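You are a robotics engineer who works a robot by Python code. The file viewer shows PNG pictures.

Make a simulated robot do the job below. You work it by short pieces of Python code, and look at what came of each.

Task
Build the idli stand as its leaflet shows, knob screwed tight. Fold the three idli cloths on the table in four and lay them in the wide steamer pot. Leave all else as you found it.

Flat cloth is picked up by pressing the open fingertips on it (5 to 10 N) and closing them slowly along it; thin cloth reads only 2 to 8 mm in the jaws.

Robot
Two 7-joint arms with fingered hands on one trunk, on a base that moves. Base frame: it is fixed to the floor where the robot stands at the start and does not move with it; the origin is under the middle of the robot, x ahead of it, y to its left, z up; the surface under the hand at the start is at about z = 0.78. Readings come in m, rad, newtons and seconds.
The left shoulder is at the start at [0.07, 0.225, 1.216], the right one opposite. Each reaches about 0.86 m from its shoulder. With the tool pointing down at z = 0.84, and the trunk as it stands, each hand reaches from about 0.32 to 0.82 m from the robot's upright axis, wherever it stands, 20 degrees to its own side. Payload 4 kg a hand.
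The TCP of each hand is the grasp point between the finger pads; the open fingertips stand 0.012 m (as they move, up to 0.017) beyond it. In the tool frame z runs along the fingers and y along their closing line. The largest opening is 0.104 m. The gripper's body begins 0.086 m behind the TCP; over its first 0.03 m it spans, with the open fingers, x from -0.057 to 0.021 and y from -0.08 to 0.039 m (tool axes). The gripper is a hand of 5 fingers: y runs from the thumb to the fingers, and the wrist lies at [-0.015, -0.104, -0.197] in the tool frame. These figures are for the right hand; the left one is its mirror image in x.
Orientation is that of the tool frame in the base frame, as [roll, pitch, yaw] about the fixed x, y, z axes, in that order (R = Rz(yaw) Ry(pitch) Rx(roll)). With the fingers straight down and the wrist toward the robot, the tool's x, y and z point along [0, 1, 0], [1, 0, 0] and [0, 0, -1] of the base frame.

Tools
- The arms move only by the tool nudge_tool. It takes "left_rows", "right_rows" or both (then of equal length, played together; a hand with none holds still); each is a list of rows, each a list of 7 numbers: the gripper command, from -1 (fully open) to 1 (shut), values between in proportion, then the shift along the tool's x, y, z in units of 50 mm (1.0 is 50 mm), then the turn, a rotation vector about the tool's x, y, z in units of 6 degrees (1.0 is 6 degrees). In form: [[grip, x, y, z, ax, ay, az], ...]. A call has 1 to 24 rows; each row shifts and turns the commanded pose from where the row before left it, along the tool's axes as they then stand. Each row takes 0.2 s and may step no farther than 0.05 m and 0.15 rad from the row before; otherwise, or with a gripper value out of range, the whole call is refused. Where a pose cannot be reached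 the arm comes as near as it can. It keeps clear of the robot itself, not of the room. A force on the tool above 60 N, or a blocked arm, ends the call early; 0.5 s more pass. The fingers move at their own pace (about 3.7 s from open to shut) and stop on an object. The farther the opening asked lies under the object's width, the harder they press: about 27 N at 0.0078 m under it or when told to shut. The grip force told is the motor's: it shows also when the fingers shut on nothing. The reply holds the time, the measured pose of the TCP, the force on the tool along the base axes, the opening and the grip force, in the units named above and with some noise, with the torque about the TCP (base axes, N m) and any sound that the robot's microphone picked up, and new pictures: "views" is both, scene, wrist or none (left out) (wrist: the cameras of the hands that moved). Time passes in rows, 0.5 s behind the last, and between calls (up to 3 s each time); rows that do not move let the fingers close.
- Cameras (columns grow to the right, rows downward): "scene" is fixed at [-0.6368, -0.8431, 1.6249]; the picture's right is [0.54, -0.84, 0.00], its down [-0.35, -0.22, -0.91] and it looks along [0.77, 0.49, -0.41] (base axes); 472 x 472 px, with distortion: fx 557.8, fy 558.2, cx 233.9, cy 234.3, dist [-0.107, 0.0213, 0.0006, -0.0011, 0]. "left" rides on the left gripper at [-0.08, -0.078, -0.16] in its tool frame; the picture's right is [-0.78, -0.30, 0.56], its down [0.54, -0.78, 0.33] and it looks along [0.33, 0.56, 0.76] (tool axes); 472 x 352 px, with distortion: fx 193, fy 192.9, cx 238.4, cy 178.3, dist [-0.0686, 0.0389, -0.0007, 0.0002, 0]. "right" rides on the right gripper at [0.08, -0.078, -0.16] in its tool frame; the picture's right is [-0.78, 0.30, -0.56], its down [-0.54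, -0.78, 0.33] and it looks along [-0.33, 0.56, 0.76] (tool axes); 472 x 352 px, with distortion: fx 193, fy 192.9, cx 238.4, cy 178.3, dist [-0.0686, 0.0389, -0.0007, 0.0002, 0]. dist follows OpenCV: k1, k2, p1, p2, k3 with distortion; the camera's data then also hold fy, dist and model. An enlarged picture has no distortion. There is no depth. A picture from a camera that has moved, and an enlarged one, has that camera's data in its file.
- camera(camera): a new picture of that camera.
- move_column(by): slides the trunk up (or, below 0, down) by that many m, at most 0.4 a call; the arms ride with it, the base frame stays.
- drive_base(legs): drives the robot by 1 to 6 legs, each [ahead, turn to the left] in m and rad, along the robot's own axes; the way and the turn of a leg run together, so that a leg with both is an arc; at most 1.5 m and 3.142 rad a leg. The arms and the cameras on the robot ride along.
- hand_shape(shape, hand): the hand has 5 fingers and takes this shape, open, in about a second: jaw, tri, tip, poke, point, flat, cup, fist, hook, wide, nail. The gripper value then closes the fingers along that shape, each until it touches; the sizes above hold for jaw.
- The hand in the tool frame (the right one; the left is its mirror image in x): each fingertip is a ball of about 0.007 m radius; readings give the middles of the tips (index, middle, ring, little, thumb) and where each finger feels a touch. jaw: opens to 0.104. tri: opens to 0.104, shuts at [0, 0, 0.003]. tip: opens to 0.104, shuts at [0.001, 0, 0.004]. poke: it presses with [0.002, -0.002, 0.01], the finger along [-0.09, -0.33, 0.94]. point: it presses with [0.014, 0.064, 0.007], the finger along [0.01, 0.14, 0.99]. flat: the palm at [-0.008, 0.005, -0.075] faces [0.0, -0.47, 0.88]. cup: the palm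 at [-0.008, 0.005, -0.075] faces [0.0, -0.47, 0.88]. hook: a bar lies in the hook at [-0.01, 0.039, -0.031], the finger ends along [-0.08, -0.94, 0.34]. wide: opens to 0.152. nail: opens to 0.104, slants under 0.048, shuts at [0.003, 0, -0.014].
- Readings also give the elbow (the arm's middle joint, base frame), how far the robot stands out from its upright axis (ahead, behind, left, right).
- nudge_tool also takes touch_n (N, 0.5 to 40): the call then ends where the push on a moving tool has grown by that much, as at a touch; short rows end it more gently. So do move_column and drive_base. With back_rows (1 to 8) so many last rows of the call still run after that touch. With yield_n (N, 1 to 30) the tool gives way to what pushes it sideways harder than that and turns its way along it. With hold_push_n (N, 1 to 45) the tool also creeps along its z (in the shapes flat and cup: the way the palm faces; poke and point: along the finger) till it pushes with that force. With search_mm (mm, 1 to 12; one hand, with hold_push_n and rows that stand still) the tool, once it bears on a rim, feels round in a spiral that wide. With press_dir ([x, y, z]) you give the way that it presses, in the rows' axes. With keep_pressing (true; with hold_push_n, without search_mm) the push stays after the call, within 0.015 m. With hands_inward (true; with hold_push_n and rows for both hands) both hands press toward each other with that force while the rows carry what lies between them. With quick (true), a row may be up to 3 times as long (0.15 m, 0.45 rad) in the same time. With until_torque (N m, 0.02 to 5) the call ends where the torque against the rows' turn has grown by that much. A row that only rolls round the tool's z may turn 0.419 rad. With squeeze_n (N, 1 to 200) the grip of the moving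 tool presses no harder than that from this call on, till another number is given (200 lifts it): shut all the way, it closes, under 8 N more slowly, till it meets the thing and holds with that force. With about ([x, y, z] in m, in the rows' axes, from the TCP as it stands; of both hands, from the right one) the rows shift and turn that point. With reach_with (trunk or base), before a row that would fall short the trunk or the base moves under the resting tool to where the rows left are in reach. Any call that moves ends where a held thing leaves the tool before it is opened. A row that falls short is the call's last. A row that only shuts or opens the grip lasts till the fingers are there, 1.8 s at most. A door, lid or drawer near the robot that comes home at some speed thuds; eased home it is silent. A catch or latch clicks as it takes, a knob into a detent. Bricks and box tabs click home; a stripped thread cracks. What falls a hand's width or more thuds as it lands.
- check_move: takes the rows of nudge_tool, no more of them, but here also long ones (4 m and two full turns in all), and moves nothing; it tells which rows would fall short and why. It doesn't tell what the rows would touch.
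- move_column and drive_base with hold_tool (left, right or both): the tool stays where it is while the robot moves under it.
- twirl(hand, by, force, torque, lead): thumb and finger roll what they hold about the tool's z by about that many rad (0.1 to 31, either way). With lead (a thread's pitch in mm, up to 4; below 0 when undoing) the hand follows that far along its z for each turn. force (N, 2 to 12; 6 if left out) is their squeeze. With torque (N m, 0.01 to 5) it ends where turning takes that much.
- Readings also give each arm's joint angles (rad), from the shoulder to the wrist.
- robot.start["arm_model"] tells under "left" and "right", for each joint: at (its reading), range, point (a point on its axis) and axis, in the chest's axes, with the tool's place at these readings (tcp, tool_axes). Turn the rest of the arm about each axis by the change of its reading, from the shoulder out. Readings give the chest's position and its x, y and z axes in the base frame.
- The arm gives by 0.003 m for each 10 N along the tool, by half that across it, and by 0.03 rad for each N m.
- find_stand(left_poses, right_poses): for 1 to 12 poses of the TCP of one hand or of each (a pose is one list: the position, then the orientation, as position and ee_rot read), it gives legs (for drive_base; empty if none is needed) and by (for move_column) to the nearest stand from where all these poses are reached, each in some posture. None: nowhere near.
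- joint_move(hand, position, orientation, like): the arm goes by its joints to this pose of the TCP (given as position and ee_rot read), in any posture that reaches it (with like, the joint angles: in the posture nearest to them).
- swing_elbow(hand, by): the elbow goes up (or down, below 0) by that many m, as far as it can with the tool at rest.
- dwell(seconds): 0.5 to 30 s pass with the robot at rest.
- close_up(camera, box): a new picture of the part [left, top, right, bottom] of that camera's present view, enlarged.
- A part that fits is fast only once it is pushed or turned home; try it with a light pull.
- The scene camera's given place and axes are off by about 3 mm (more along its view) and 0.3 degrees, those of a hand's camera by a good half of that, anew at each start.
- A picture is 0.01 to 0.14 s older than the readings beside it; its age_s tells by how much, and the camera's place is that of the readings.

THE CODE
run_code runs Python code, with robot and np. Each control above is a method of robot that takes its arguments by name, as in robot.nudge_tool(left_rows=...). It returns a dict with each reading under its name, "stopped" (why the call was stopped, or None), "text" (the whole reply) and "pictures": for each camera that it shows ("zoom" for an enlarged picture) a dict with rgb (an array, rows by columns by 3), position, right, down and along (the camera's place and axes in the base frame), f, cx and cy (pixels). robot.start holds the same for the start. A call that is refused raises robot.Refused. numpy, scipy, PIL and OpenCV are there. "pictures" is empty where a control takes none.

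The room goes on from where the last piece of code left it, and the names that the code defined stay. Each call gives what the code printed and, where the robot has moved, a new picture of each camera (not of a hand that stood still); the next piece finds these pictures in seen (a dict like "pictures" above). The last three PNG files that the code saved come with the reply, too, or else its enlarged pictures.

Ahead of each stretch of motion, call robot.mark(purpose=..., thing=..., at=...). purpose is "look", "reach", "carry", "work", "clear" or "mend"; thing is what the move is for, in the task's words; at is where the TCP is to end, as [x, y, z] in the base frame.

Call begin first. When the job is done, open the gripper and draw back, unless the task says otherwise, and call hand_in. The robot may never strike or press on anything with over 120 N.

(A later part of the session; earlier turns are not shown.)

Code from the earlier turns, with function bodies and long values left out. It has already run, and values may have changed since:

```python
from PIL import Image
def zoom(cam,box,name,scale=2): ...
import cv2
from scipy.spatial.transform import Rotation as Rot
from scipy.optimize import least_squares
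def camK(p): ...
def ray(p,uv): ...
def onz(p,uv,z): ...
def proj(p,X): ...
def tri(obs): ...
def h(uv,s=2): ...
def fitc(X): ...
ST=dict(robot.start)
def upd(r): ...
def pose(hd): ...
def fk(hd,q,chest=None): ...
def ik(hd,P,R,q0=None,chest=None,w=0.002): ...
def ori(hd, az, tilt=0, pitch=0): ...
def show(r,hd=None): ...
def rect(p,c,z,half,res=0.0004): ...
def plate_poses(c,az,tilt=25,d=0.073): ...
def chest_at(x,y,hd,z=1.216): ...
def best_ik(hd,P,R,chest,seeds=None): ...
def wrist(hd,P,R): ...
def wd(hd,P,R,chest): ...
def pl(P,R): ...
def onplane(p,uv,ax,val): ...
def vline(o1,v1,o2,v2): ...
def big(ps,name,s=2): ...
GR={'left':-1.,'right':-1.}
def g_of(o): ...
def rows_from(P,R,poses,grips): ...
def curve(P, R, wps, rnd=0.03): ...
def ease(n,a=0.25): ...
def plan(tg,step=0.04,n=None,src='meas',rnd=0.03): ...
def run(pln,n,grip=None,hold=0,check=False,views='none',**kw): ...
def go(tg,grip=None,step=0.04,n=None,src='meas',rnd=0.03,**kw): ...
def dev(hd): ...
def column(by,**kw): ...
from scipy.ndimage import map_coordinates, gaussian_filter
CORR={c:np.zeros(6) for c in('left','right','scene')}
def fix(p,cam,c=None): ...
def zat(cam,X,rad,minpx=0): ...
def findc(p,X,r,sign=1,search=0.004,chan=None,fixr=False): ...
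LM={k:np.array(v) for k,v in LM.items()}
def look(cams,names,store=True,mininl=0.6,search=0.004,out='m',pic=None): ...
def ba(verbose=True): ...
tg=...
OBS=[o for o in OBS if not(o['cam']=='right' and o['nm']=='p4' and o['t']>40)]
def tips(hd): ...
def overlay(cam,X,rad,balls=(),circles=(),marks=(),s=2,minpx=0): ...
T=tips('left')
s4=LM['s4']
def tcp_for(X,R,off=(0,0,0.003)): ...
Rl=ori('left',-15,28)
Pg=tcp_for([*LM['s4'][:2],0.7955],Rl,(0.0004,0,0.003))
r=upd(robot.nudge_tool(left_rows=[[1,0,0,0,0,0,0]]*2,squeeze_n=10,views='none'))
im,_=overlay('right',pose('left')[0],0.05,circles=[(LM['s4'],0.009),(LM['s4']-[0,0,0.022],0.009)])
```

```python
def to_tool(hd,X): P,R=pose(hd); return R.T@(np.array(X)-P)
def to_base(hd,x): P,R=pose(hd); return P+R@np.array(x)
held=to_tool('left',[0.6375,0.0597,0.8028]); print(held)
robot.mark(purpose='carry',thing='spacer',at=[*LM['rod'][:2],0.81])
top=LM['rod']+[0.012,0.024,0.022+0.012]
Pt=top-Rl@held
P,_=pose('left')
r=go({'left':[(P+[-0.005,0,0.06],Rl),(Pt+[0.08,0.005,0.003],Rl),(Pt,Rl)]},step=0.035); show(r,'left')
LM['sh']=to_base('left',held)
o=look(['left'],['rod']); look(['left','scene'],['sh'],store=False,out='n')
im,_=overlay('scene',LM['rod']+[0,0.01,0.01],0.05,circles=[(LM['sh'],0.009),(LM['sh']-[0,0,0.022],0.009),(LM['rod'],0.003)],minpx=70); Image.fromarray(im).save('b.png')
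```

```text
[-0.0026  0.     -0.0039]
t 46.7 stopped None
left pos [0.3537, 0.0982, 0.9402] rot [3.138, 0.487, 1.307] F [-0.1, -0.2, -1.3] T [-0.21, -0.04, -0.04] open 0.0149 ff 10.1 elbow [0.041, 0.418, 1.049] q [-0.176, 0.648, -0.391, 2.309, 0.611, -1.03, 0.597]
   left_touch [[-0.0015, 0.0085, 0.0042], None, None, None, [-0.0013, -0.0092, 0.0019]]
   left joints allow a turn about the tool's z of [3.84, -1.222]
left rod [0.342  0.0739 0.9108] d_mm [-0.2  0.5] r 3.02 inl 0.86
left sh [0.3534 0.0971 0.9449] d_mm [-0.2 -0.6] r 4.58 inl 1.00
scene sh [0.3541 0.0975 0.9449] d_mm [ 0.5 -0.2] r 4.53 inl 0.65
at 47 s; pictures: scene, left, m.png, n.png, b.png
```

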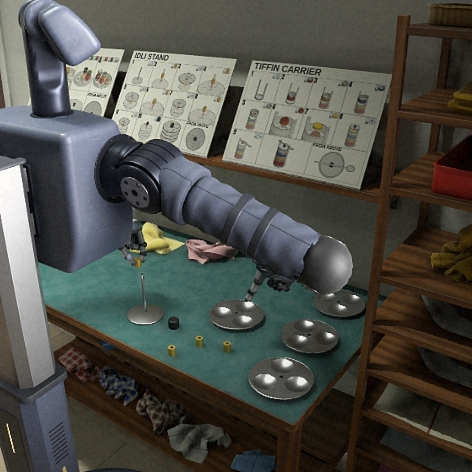

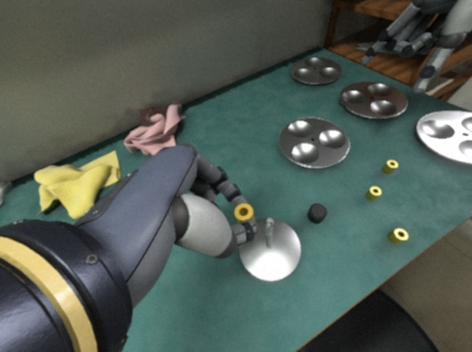

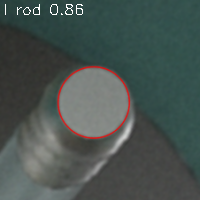

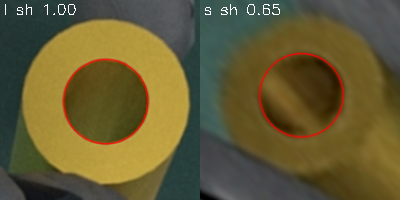

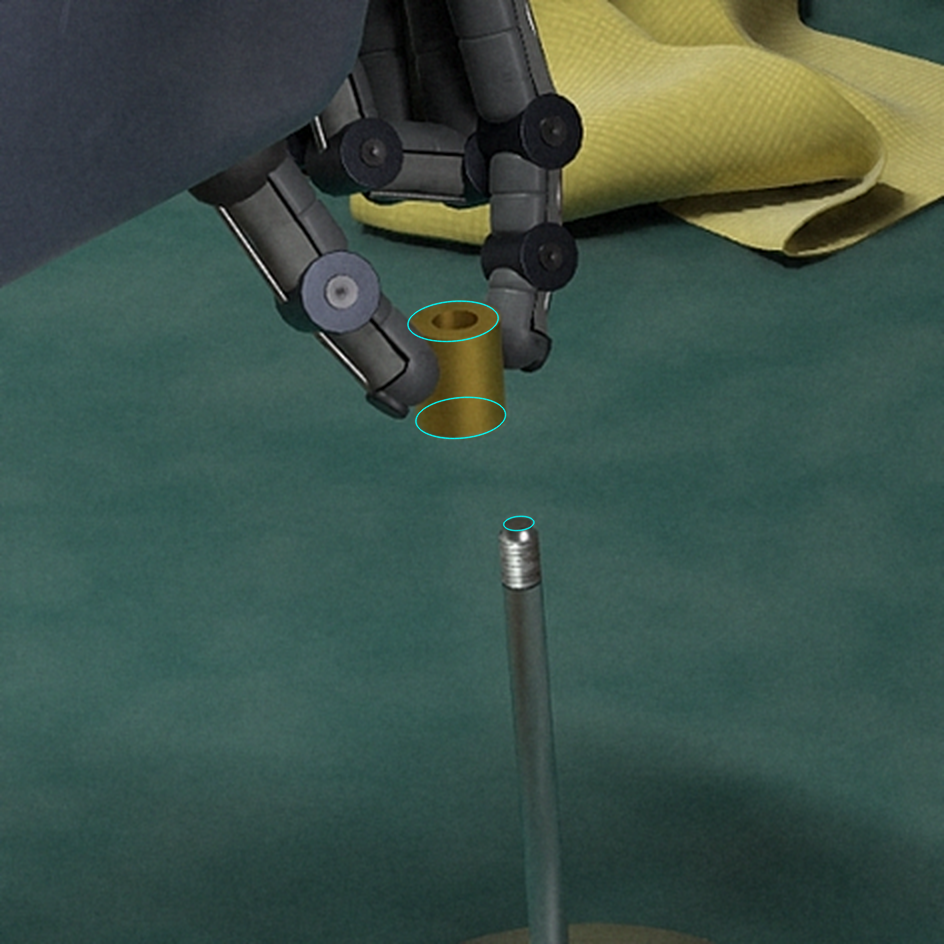

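```python
look(['left'],['s1','s2','s3','p1','p2','p3','p4','knob'],mininl=0.85)
ba(False); print(LM['rod'])
o=look(['left'],['rod','sh'],store=False)
d=o['left','rod'][0]-o['left','sh'][0]; print(d)
P,_=pose('left'); Pa=P+[d[0],d[1],-0.009]
r=go({'left':[(P+[d[0]*.8,d[1]*.8,-0.002],Rl),(Pa,Rl)]},step=0.012); print('err',pose('left')[0]-Pa)
LM['sh']=to_base('left',held); look(['left'],['sh'],store=False,out='n')
im,_=overlay('scene',LM['rod']+[0,0.0,0.005],0.04,circles=[(LM['sh'],0.009),(LM['sh']-[0,0,0.022],0.009),(LM['rod'],0.003)],minpx=60); Image.fromarray(im).save('b.png')
im,_=overlay('left',LM['sh'],0.02,circles=[(LM['sh'],0.009),(LM['rod'],0.003)],minpx=60); Image.fromarray(im).save('c.png')
```

```text
left s1 [ 0.2398 -0.1007  0.8026] d_mm [0.2 0.4] r 4.52 inl 1.00
left s2 [ 0.3093 -0.1345  0.8025] d_mm [-0.   0.4] r 4.49 inl 1.00
left s3 [ 0.3283 -0.2071  0.8026] d_mm [0.  0.4] r 4.49 inl 1.00
left p1 [ 0.4707 -0.145   0.7937] d_mm [-0.1  0.2] r 4.61 inl 0.97
left p3 [ 0.2958 -0.3785  0.7936] d_mm [0.2 0.3] r 4.51 inl 1.00
[0.3422 0.0736 0.9104]
left rod [0.3422 0.0736 0.9104] d_mm [-0.   0.1] r 3.03 inl 0.85
left sh [0.3535 0.0969 0.9449] d_mm [-0.1 -0.8] r 4.58 inl 1.00
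[-0.0113 -0.0233 -0.0345]
err [-0.0002 -0.0005 -0.0009]
left sh [0.342 0.073 0.935] d_mm [-0.1 -0.9] r 4.58 inl 1.00
at 48 s; pictures: scene, left, n.png, b.png, c.png
```

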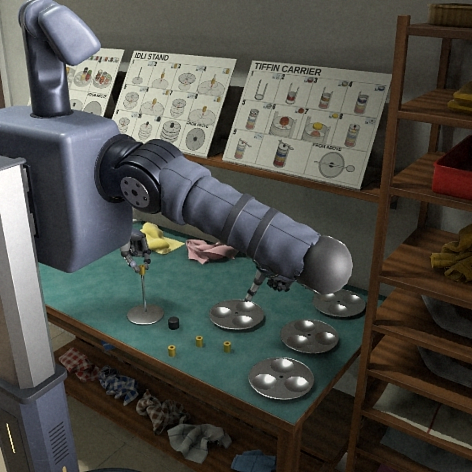

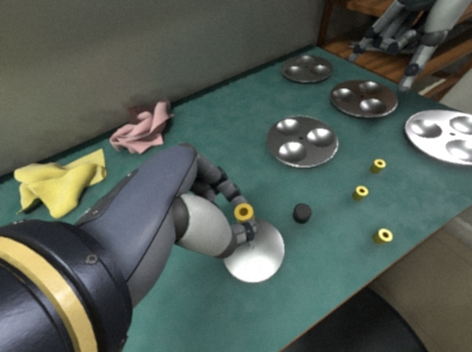

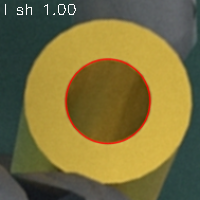

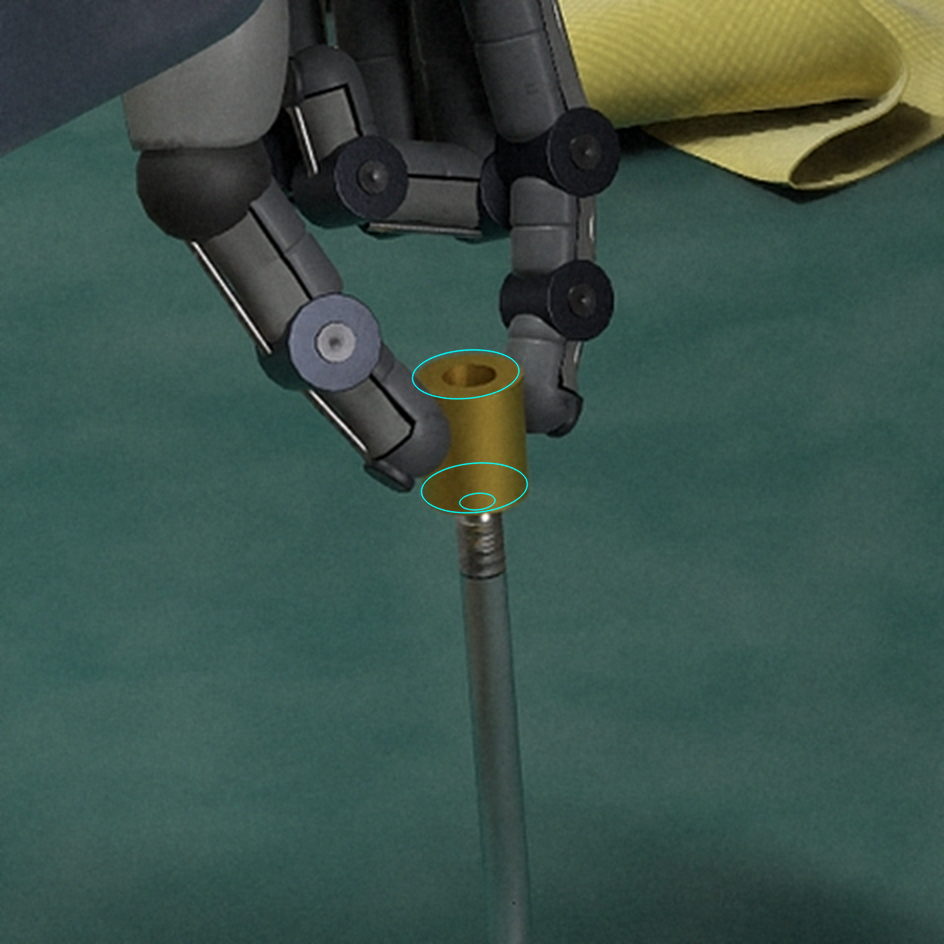

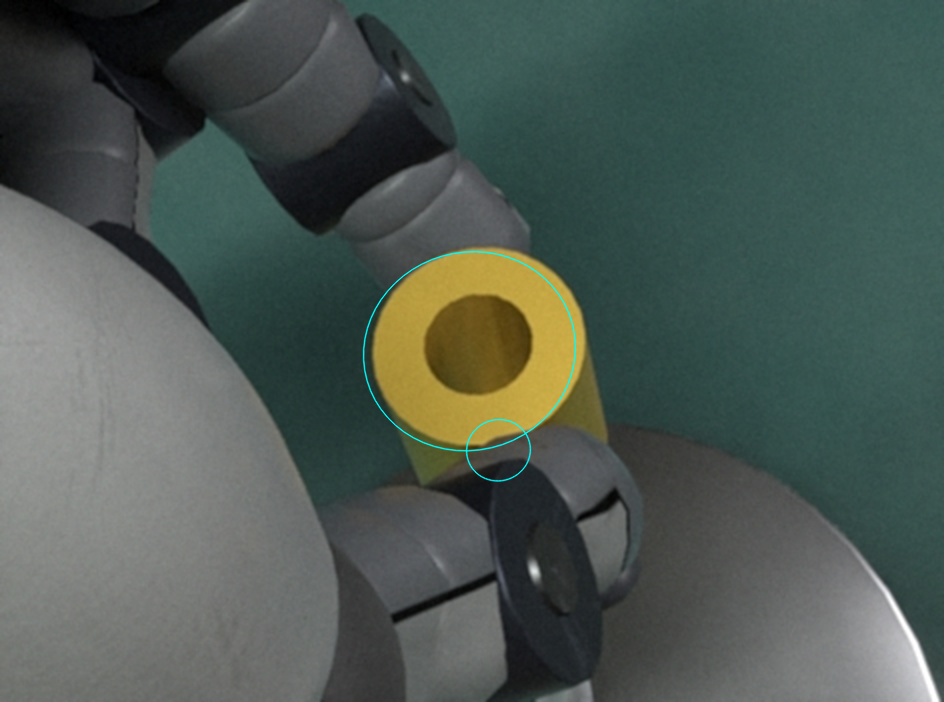

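```python
P,_=pose('left'); Pa=P+[0.0002,0.0,-0.016]
r=go({'left':[(Pa,Rl)]},step=0.005,touch_n=6); show(r,'left')
LM['sh']=to_base('left',held); print(LM['sh'])
if not r['stopped']:
    r=go({'left':[(Pa+[0,0,-0.101],Rl)]},step=0.012,touch_n=7); show(r,'left')
LM['sh']=to_base('left',held); print(LM['sh'])
im,_=overlay('scene',[*LM['rod'][:2],0.85],0.08,circles=[(LM['sh'],0.009),(LM['sh']-[0,0,0.022],0.009),(LM['rod'],0.003)],minpx=60); Image.fromarray(im).save('b.png')
```

```text
t 49.1 stopped None
left pos [0.3434, 0.0749, 0.915] rot [3.138, 0.487, 1.305] F [-2.3, -0.5, 0.7] T [-0.09, -0.19, 0.21] open 0.0149 ff 10.3 elbow [0.031, 0.398, 1.037] q [-0.204, 0.576, -0.461, 2.265, 0.501, -0.991, 0.59]
   left_touch [[-0.0011, 0.008, 0.004], None, None, None, [-0.0004, -0.0089, 0.0016]]
   left joints allow a turn about the tool's z of [4.014, -1.222]
[0.3433 0.0744 0.9197]
t 53.6 stopped None
left pos [0.3421, 0.0746, 0.8134] rot [3.14, 0.487, 1.308] F [-0.1, -0.8, 1.9] T [0.06, 0.03, -0.07] open 0.0149 ff 10.1 elbow [0.02, 0.384, 1.031] q [-0.232, 0.534, -0.539, 1.96, 0.499, -0.696, 0.459]
   left_touch [[-0.0014, 0.008, 0.0035], None, None, None, [-0.0006, -0.0087, 0.0022]]
   left joints allow a turn about the tool's z of [0.524, -1.047]
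[0.342  0.0741 0.8181]
at 54 s; pictures: scene, left, b.png
```

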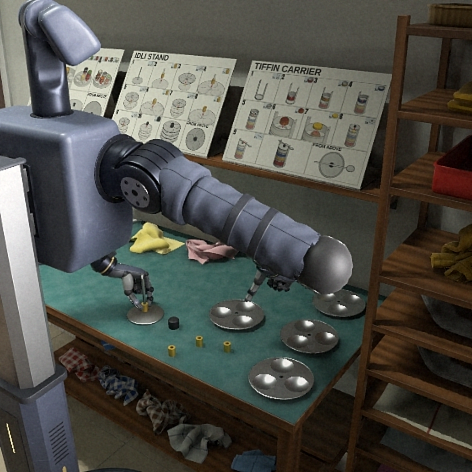

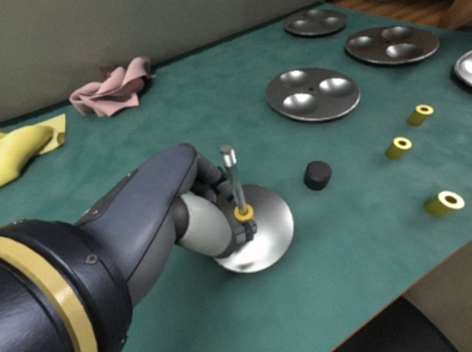

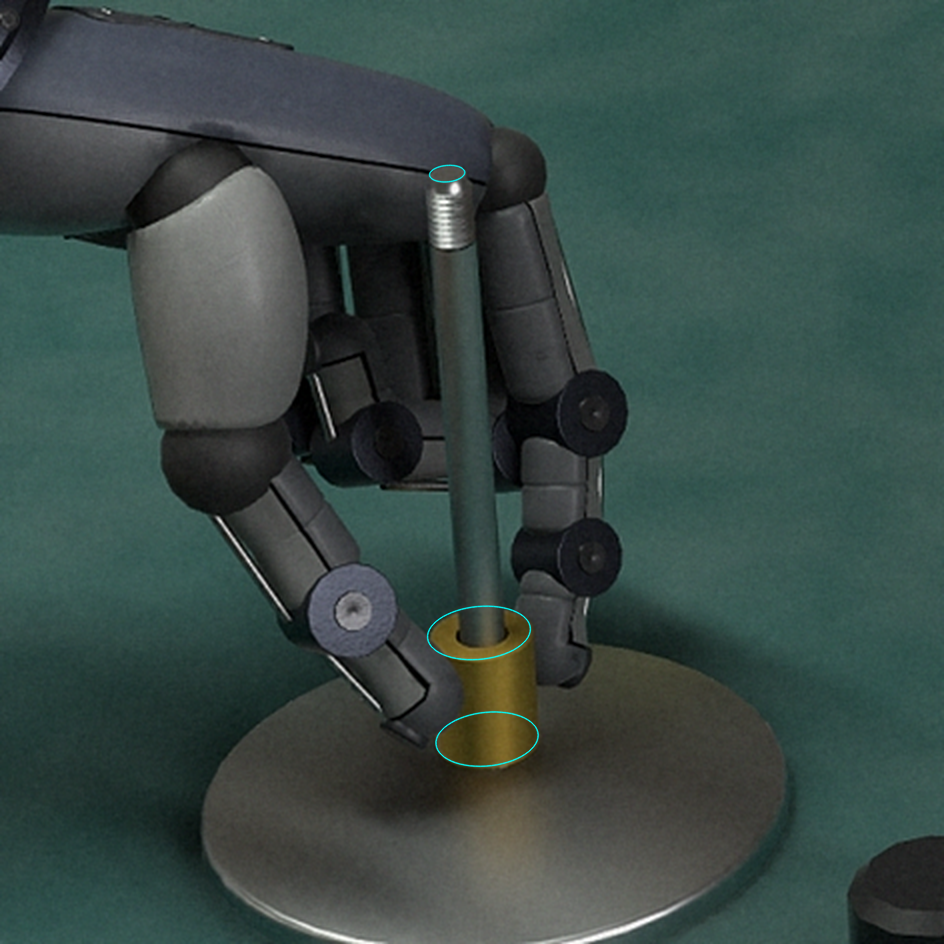

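```python
P,_=pose('left')
r=go({'left':[(P+[0,0,-0.0025],Rl)]},n=1)
robot.mark(purpose='clear',thing='spacer',at=list(map(float,P+[0.01,0.03,0.12])))
r=upd(robot.nudge_tool(left_rows=[[g_of(0.04),0,0,0,0,0,0]],views='none')); GR['left']=g_of(0.04); print(r['left_opening'],r['time_s'])
TILT=25
def ppose(c,az,d,tilt=TILT):
    a=np.radians(az); n=np.array([-np.sin(a),np.cos(a),0]); c=np.array(c,float); out={}
    for hd,s in(('left',1),('right',-1)):
        R=ori(hd,az,tilt); out[hd]=(tcp_for(c+s*d*n,R,(0,-0.0005,0.0035)),R)
    return out
robot.mark(purpose='reach',thing='idli plate',at=[*map(float,LM['p1'][:2]),0.79])
pp=ppose([*LM['p1'][:2],0.82],-22,0.074)
Rm=ori('left',-18,26)
tg={'left':[(P+[0.005,0.02,0.04],Rl),(P+[0.03,0.03,0.135],Rl),(np.array([0.46,-0.02,0.92]),Rm),(pp['left'][0]+[0,0,0.03],pp['left'][1]),pp['left']],
    'right':[(pp['right'][0]+[0,-0.01,0.04],pp['right'][1]),pp['right']]}
r=go(tg,grip={'left':g_of(0.09),'right':g_of(0.09)},step=0.035,rnd=0.04); show(r)
print(tips('left')[[0,4]],tips('right')[[0,4]]); print(r['left_fingertips'],r['right_fingertips'])
o=look(['left','right'],['p1','s1','s2','s3','knob','p4','p2'],mininl=0.85)
```

```text
0.0399 55.8
t 59.5 stopped None
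left pos [0.4999, -0.0754, 0.8224] rot [-3.142, 0.435, 1.189] F [-0.4, -1.1, -0.1] T [-0.03, -0.17, -0.12] open 0.0894 ff 0.1 elbow [0.207, 0.259, 1.017] q [0.387, 0.147, -0.813, 1.386, 0.513, -0.81, 0.457]
right pos [0.4431, -0.2143, 0.8236] rot [-3.138, -0.443, 1.189] F [-0.5, -0.9, 0.4] T [0.15, -0.01, 0.26] open 0.0891 ff 0.1 elbow [0.111, -0.478, 1.107] q [0.14, 0.92, -0.918, 1.911, -0.044, -0.77, 1.789]
   left joints allow a turn about the tool's z of [1.571, -0.698]
   right joints allow a turn about the tool's z of [2.269, -5.585]
[[ 0.5473 -0.0968  0.8189]
 [ 0.45   -0.0566  0.8198]] [[ 0.4922 -0.2324  0.8195]
 [ 0.3945 -0.1933  0.8209]]
[[-0.0005, 0.052, 0.0041], [0.0088, -0.0038, -0.0473], [0.0254, -0.007, -0.0561], [0.0368, -0.0076, -0.062], [0.0001, -0.0533, 0.0028]] [[-0.0004, 0.0523, 0.0042], [-0.0086, -0.0041, -0.0467], [-0.0248, -0.0081, -0.0561], [-0.038, -0.0078, -0.0618], [0.0001, -0.0529, 0.0032]]
left p4 [ 0.6796 -0.3603  0.7935] d_mm [ 0.2 -0.4] r 4.64 inl 0.88
right p4 [ 0.6797 -0.3601  0.7935] d_mm [ 0.3 -0.1] r 4.68 inl 1.00
at 59 s; pictures: scene, right, left, m.png
```

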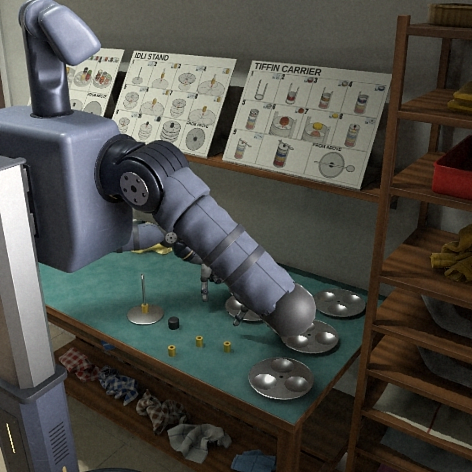

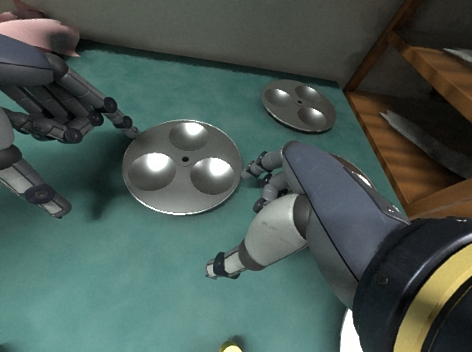

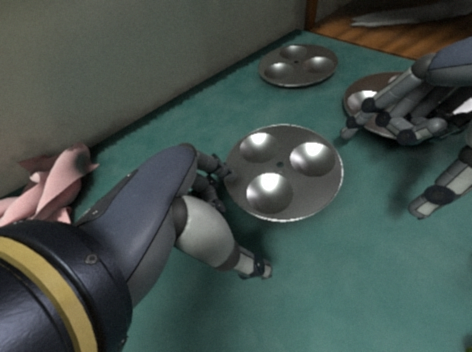

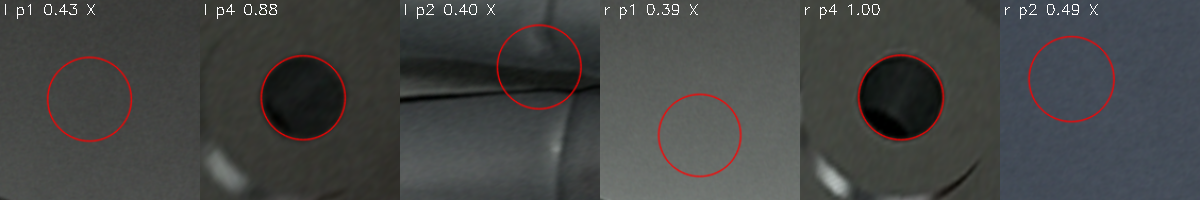

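```python
pr=fix(seen['right'],'right'); pl_=fix(seen['left'],'left')
print(tri([(pr,(185,159)),(pl_,(280,164))]))
print(proj(pr,LM['p1']),proj(pl_,LM['p1']), LM['p1'])
print(r['text'])
zoom('scene',[115,230,335,400],'a')
zoom('right',[0,80,280,290],'b')
```

```text
(array([ 0.5297, -0.1586,  0.7948]), [[0.1, -0.3], [0.1, 0.3]])
[169.5284 200.2958] [309.6041 200.7727] [ 0.4707 -0.1453  0.7935]
time_s: 59.5
left_position: [0.4999, -0.0754, 0.8224]
left_ee_rot: [-3.142, 0.435, 1.189]
left_contact_force: [-0.4, -1.1, -0.1]
left_torque: [-0.03, -0.17, -0.12]
left_opening: 0.0894
left_finger_force: 0.1
left_shape: tip
left_fingertips: [[-0.0005, 0.052, 0.0041], [0.0088, -0.0038, -0.0473], [0.0254, -0.007, -0.0561], [0.0368, -0.0076, -0.062], [0.0001, -0.0533, 0.0028]]
left_joint angles: [0.387, 0.147, -0.813, 1.386, 0.513, -0.81, 0.457]
left_elbow: [0.207, 0.259, 1.017]
right_position: [0.4431, -0.2143, 0.8236]
right_ee_rot: [-3.138, -0.443, 1.189]
right_contact_force: [-0.5, -0.9, 0.4]
right_torque: [0.15, -0.01, 0.26]
right_opening: 0.0891
right_finger_force: 0.1
right_shape: tip
right_fingertips: [[-0.0004, 0.0523, 0.0042], [-0.0086, -0.0041, -0.0467], [-0.0248, -0.0081, -0.0561], [-0.038, -0.0078, -0.0618], [0.0001, -0.0529, 0.0032]]
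right_joint angles: [0.14, 0.92, -0.918, 1.911, -0.044, -0.77, 1.789]
right_elbow: [0.111, -0.478, 1.107]
left joints allow a turn about the tool's z of: [1.571, -0.698]
right joints allow a turn about the tool's z of: [2.269, -5.585]
trunk travel left (down, up): [-0.811, 0.129]
robot x, y, heading: [0.0019, -0.0034, -0.0]
stands out: [0.56, 0.27, 0.34, 0.56]
chest position: [0.0002, -0.0001, 1.3159]
chest axes: [[1.0, 0.0, -0.0001], [0.0, 1.0, 0.0001], [0.0001, -0.0001, 1.0]]
at 59 s; pictures: a.png, b.png
```

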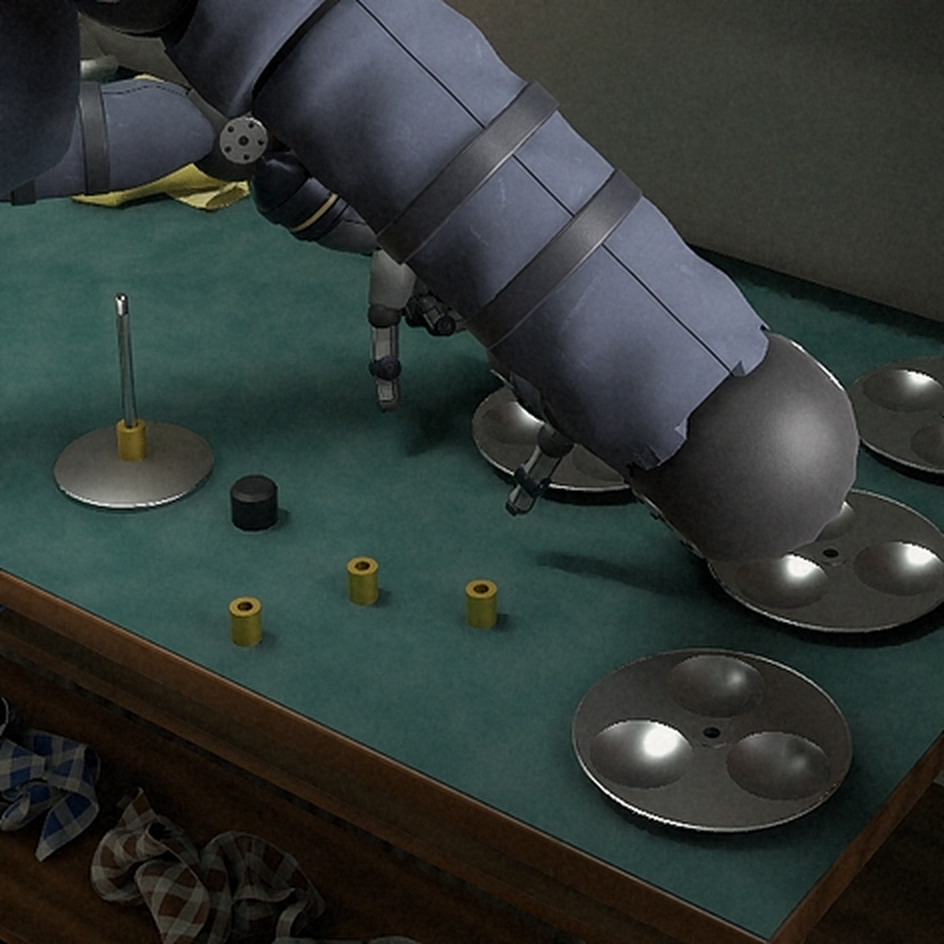

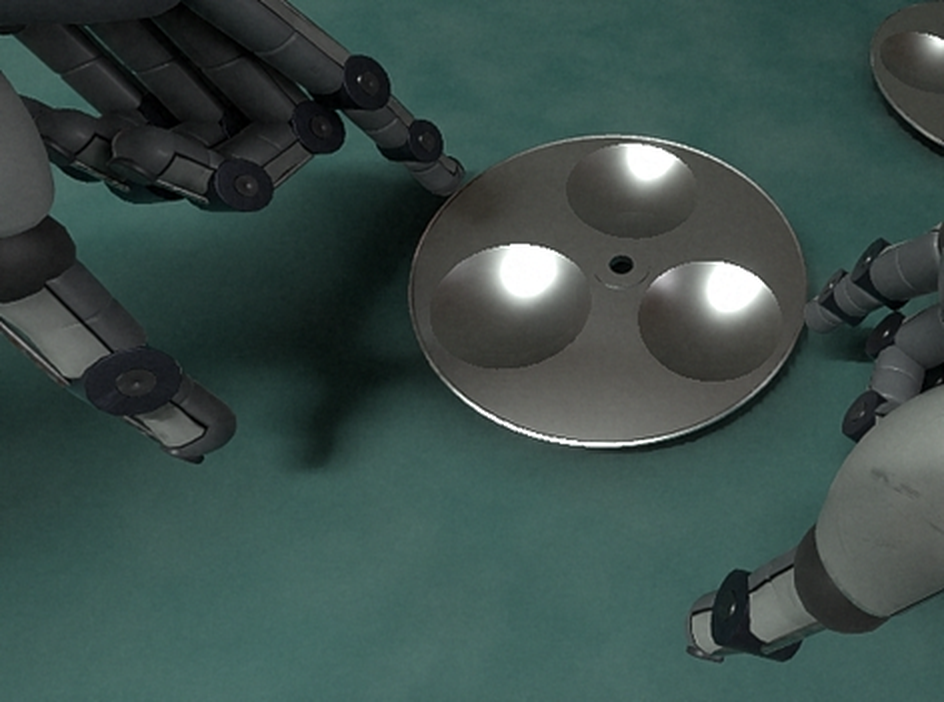

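```python
OBS_old=[o for o in OBS]
def rename(a,b):
    for o in OBS:
        if o['nm']==a:o['nm']=b
    LM[b]=LM[a].copy()
rename('p1','pa')
LM['p1']=np.array([0.5297,-0.1586,0.7936])
o=look(['left','right'],['p1'],store=False)
def cups(cam,c,z=None,out=None):
    c=np.array(c,float); z=c[2]-0.002 if z is None else z
    p=fix(zat(cam,c,0.085),cam); res=0.0004; im=rect(p,c[:2],z,0.085,res); n=im.shape[0]; c0=(n-1)/2
    g=gaussian_filter(np.log(im.astype(float).mean(2)+12),1.0); a=np.linspace(0,2*np.pi,90,endpoint=False)
    best=[]
    for az in np.arange(0,120,0.5):
        s=0
        for k in range(3):
            b=np.radians(az+120*k); cx,cy=0.0425*np.cos(b),0.0425*np.sin(b)
            f=lambda r:map_coordinates(g,[c0-(cx+r*np.cos(a))/res,c0-(cy+r*np.sin(a))/res],order=1)
            s+=np.clip(np.abs(f(0.0293)-f(0.0265)),0,0.25).sum()
        best.append(s)
    az=np.argmax(best)*0.5
    for k in range(3):
        b=np.radians(az+120*k); cv2.circle(im,(int((c0-0.0425*np.sin(b)/res)*16),int((c0-0.0425*np.cos(b)/res)*16)),int(0.0279/res*16),(255,0,0),1,cv2.LINE_AA,4)
    cv2.circle(im,(int(c0*16),int(c0*16)),int(0.0762/res*16),(0,255,255),1,cv2.LINE_AA,4)
    return az,im
LM['p1']=(o['left','p1'][0]+o['right','p1'][0])/2
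a1,i1=cups('right',LM['p1']); a2,i2=cups('left',LM['p1']); print(a1,a2); Image.fromarray(np.hstack([i1,i2])).save('a.png')
look(['scene'],['s1','s2','s3','p2','p3','knob'],store=False,out='n')
im,_=overlay('scene',[*LM['rod'][:2],0.85],0.08,circles=[([*LM['rod'][:2],0.815],0.009),(LM['rod'],0.003)],minpx=60,s=1); Image.fromarray(im).save('b.png')
```

```text
left p1 [ 0.5301 -0.1587  0.7936] d_mm [ 0.4 -0.1] r 4.69 inl 0.96
right p1 [ 0.5301 -0.1586  0.7936] d_mm [ 0.4 -0. ] r 4.70 inl 1.00
117.0 117.0
scene s1 [ 0.2396 -0.1011  0.8023] d_mm [-0.  0.] r 4.59 inl 1.00
scene s2 [ 0.3093 -0.1351  0.8022] d_mm [-0. -0.] r 4.60 inl 0.99
scene s3 [ 0.3283 -0.2075  0.8023] d_mm [-0.   0.1] r 4.58 inl 1.00
scene p2 [ 0.4842 -0.3601  0.7935] d_mm [0.  0.1] r 4.66 inl 0.99
scene p3 [ 0.2954 -0.3791  0.7935] d_mm [-0.2 -0.1] r 4.70 inl 1.00
scene knob [ 0.3399 -0.0286  0.8052] d_mm [ 0. -0.] r 11.72 inl 0.82
at 59 s; pictures: a.png, n.png, b.png
```

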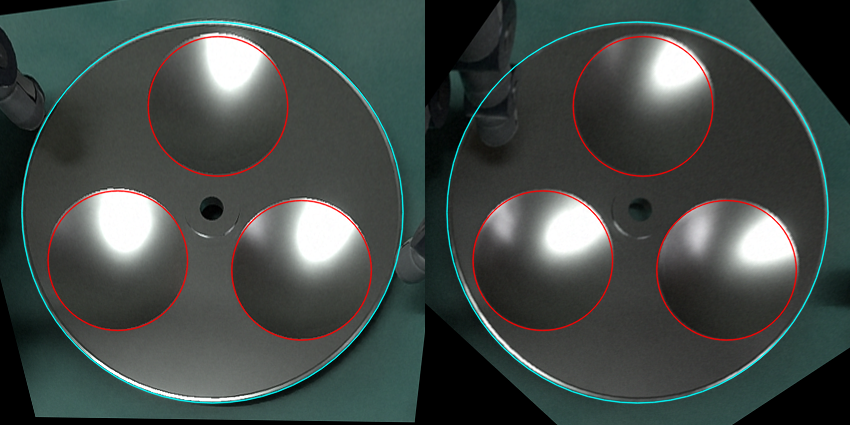

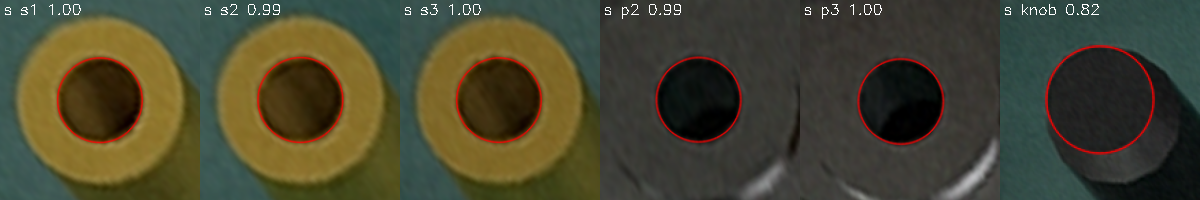

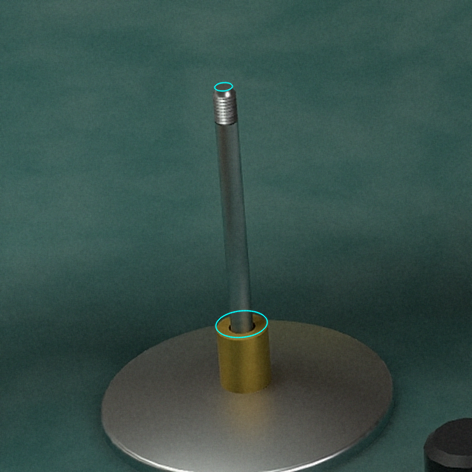

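```python
c=LM['p1'].copy(); AZ=-18
robot.mark(purpose='reach',thing='idli plate',at=[float(c[0]),float(c[1]),0.79])
a=ppose([*c[:2],0.816],AZ,0.074); b=ppose([*c[:2],0.7905],AZ,0.072)
r=go({hd:[a[hd],b[hd]] for hd in a},step=0.02,rnd=0.015); show(r)
for hd in a: print(hd,'err',pose(hd)[0]-b[hd][0],'radii',np.linalg.norm(tips(hd)[[0,4],:2]-c[:2],axis=1),'z',tips(hd)[[0,4],2])
o=look(['left','right'],['p1'],store=False)
im,_=overlay('right',tips('left')[[0,4]].mean(0),0.07,balls=tips('left')[[0,4]]); Image.fromarray(im).save('a.png')
im,_=overlay('left',tips('right')[[0,4]].mean(0),0.07,balls=tips('right')[[0,4]]); Image.fromarray(im).save('b.png')
```

```text
t 61.1 stopped None
left pos [0.5529, -0.0889, 0.7945] rot [-3.142, 0.438, 1.255] F [-0.2, -1.0, 0.2] T [-0.06, -0.17, 0.0] open 0.0898 ff 0.0 elbow [0.241, 0.218, 1.033] q [0.501, 0.021, -0.794, 1.052, 0.552, -0.668, 0.398]
right pos [0.508, -0.2282, 0.7942] rot [3.14, -0.438, 1.252] F [0.1, -1.3, 1.6] T [0.22, 0.38, 0.29] open 0.0891 ff 0.0 elbow [0.155, -0.459, 1.099] q [0.326, 0.838, -0.997, 1.62, 0.122, -0.585, 1.623]
   left_touch [[0.0016, 0.0513, 0.0098], None, None, None, None]
   left joints allow a turn about the tool's z of [0.349, -0.524]
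   right joints allow a turn about the tool's z of [2.967, -5.76]
left err [-0.0004  0.      0.0008] radii [0.0881 0.0898] z [0.791  0.7919]
right err [0.0001 0.0005 0.0005] radii [0.0891 0.0885] z [0.7903 0.7913]
at 61 s; pictures: scene, right, left, m.png, a.png, b.png
```

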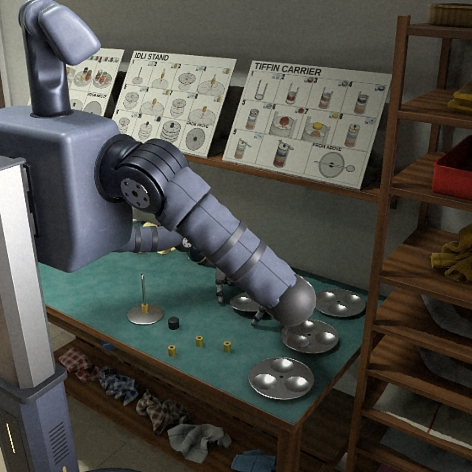

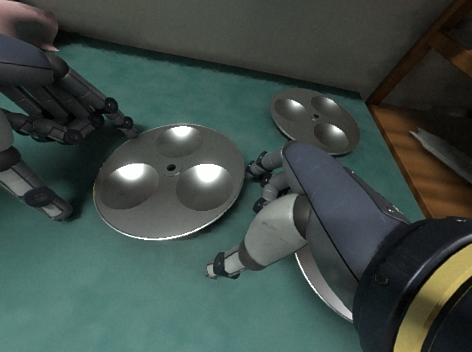

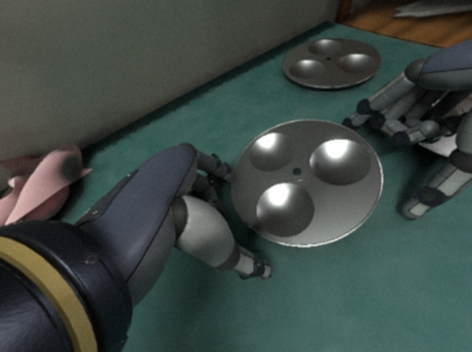

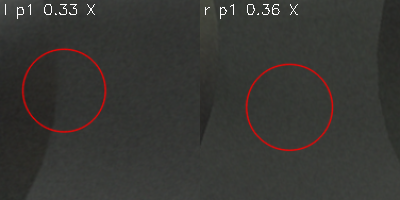

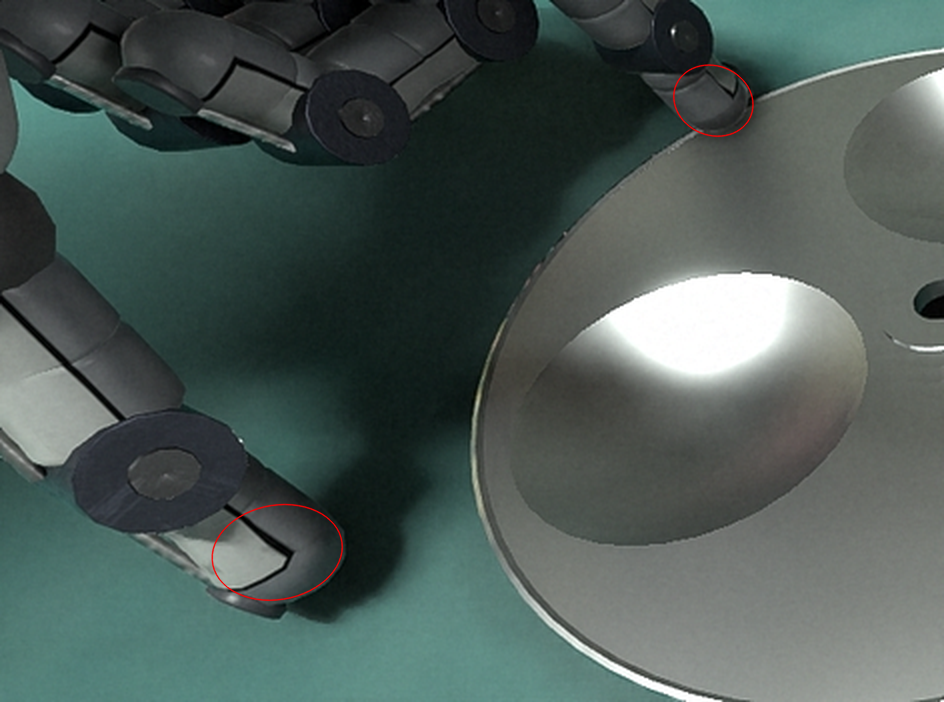

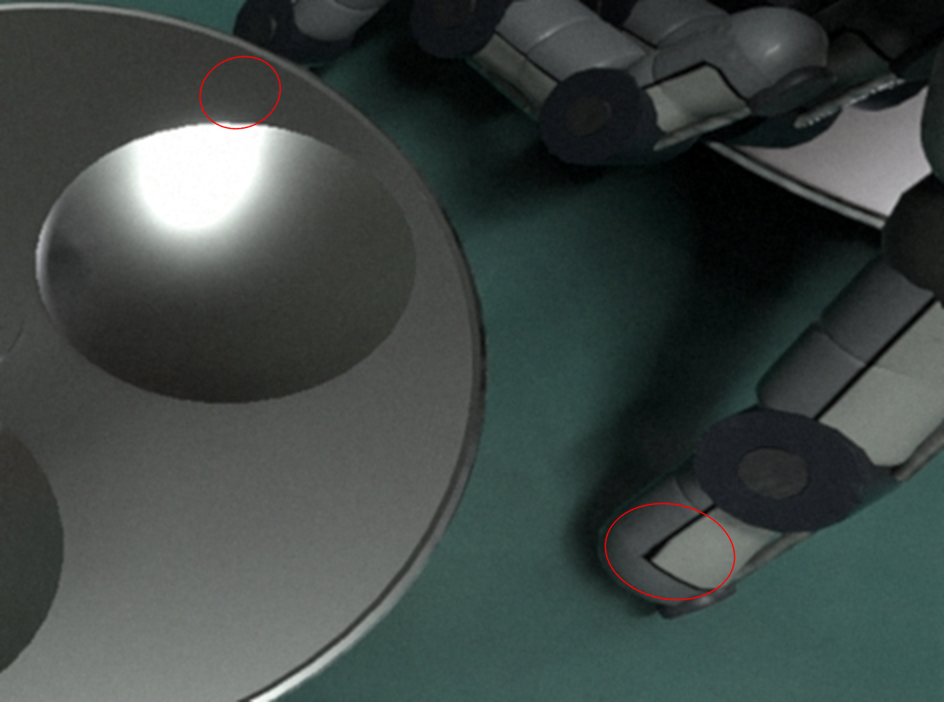

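```python
pr=fix(seen['right'],'right'); pl_=fix(seen['left'],'left')
X,e=tri([(pr,(171,167)),(pl_,(297,171.5))]); print(X,e)
print(tri([(pr,(128,185)),(pl_,(285,209))]),tri([(pr,(206,185)),(pl_,(340,161))]),tri([(pr,(177,140)),(pl_,(272,151))]))
print(tips('left')[[0,4]],tips('right')[[0,4]])
zoom('right',[60,100,280,260],'a'); zoom('left',[200,100,420,260],'b'); zoom('scene',[200,260,300,340],'c')
```

```text
[ 0.5517 -0.1602  0.8008] [[-0.1, 0.2], [-0.1, -0.2]]
(array([ 0.5294, -0.1232,  0.7972]), [[0.1, -0.2], [0.1, 0.2]]) (array([ 0.5301, -0.1974,  0.8065]), [[-0.2, 0.4], [-0.2, -0.4]]) (array([ 0.591 , -0.1602,  0.7995]), [[0.0, -0.0], [0.0, 0.0]])
[[ 0.6017 -0.1071  0.791 ]
 [ 0.5019 -0.0734  0.7919]] [[ 0.5581 -0.2433  0.7903]
 [ 0.4582 -0.2102  0.7913]]
at 61 s; pictures: a.png, b.png, c.png
```

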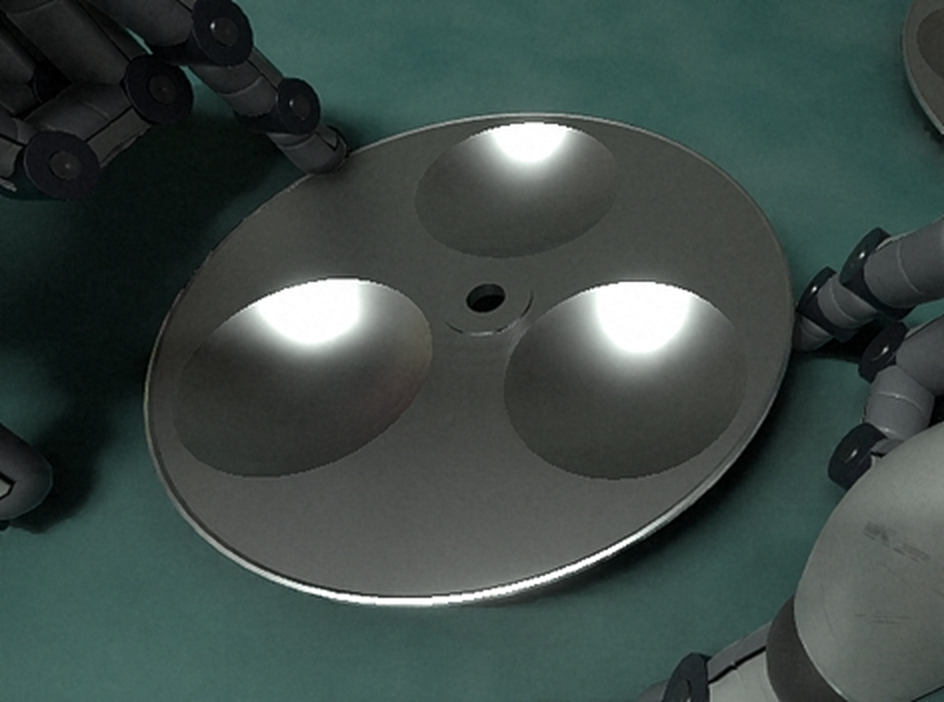

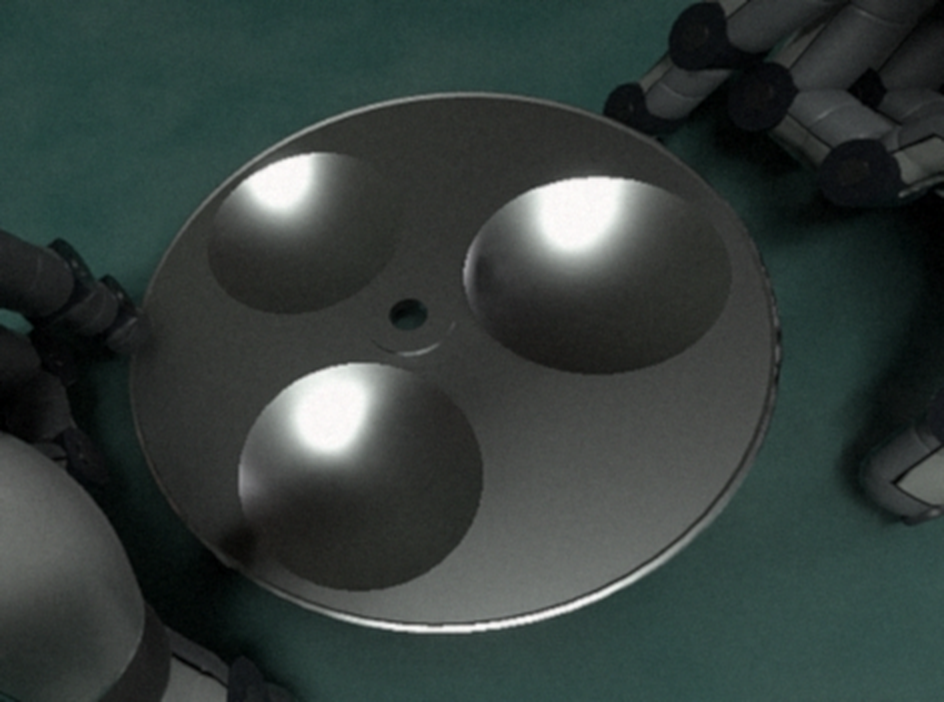

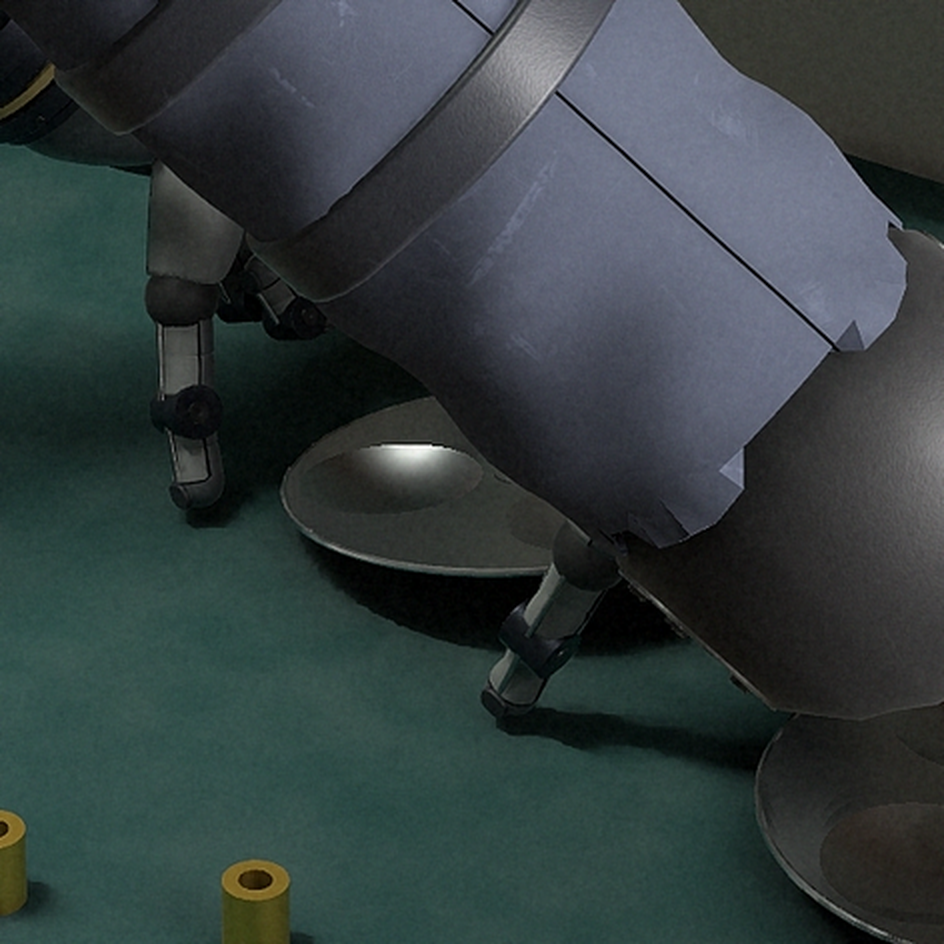

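```python
robot.mark(purpose='mend',thing='idli plate',at=[0.552,-0.16,0.81])
a=ppose([0.552,-0.159,0.812],AZ,0.078)
Pl,Rl_=pose('left');Pr,Rr2=pose('right'); nrm=np.array([-np.sin(np.radians(AZ)),np.cos(np.radians(AZ)),0])
r=go({'left':[(Pl+[0,0,0.016],None),a['left']],'right':[(Pr-0.01*nrm+[0,0,0.004],None),a['right']]},step=0.008,rnd=0.008); show(r)
def findplate(guess,cams=('left','right'),search=0.012):
    LM['pq']=np.array(guess,float); out=[]
    for cam in cams:
        p=zat(cam,LM['pq'],search+0.012,minpx=56)
        if p is None: continue
        o=look([cam],['pq'],store=False,search=search,pic=p,out='m'+cam)
        if o: out.append((fix(p,cam),o[cam,'pq'][1]['uv']))
    if len(out)>1:
        X,e=tri(out); print('tri',X,e); return X
    return onz(*out[0],guess[2]) if out else None
X=findplate([0.552,-0.16,0.7936])
```

```text
t 63.0 stopped None
left pos [0.5769, -0.0836, 0.8147] rot [-3.14, 0.438, 1.254] F [-0.1, -1.9, 0.8] T [0.09, 0.08, 0.02] open 0.0898 ff 0.0 elbow [0.258, 0.217, 1.045] q [0.564, 0.017, -0.778, 1.021, 0.606, -0.703, 0.363]
right pos [0.5279, -0.2351, 0.8146] rot [3.142, -0.436, 1.258] F [-0.7, -1.2, -0.2] T [0.14, 0.12, 0.05] open 0.0891 ff 0.0 elbow [0.169, -0.464, 1.111] q [0.401, 0.86, -1.018, 1.62, 0.23, -0.593, 1.557]
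   left joints allow a turn about the tool's z of [0.873, -0.698]
   right joints allow a turn about the tool's z of [2.967, -5.76]
left pq [ 0.5506 -0.163   0.7936] d_mm [-1.4 -3. ] r 4.68 inl 0.96
right pq [ 0.5507 -0.163   0.7936] d_mm [-1.3 -3. ] r 4.70 inl 1.00
tri [ 0.5506 -0.163   0.7938] [[-0.1, -0.3], [-0.1, 0.3]]
at 63 s; pictures: scene, right, left, mleft.png, mright.png
```

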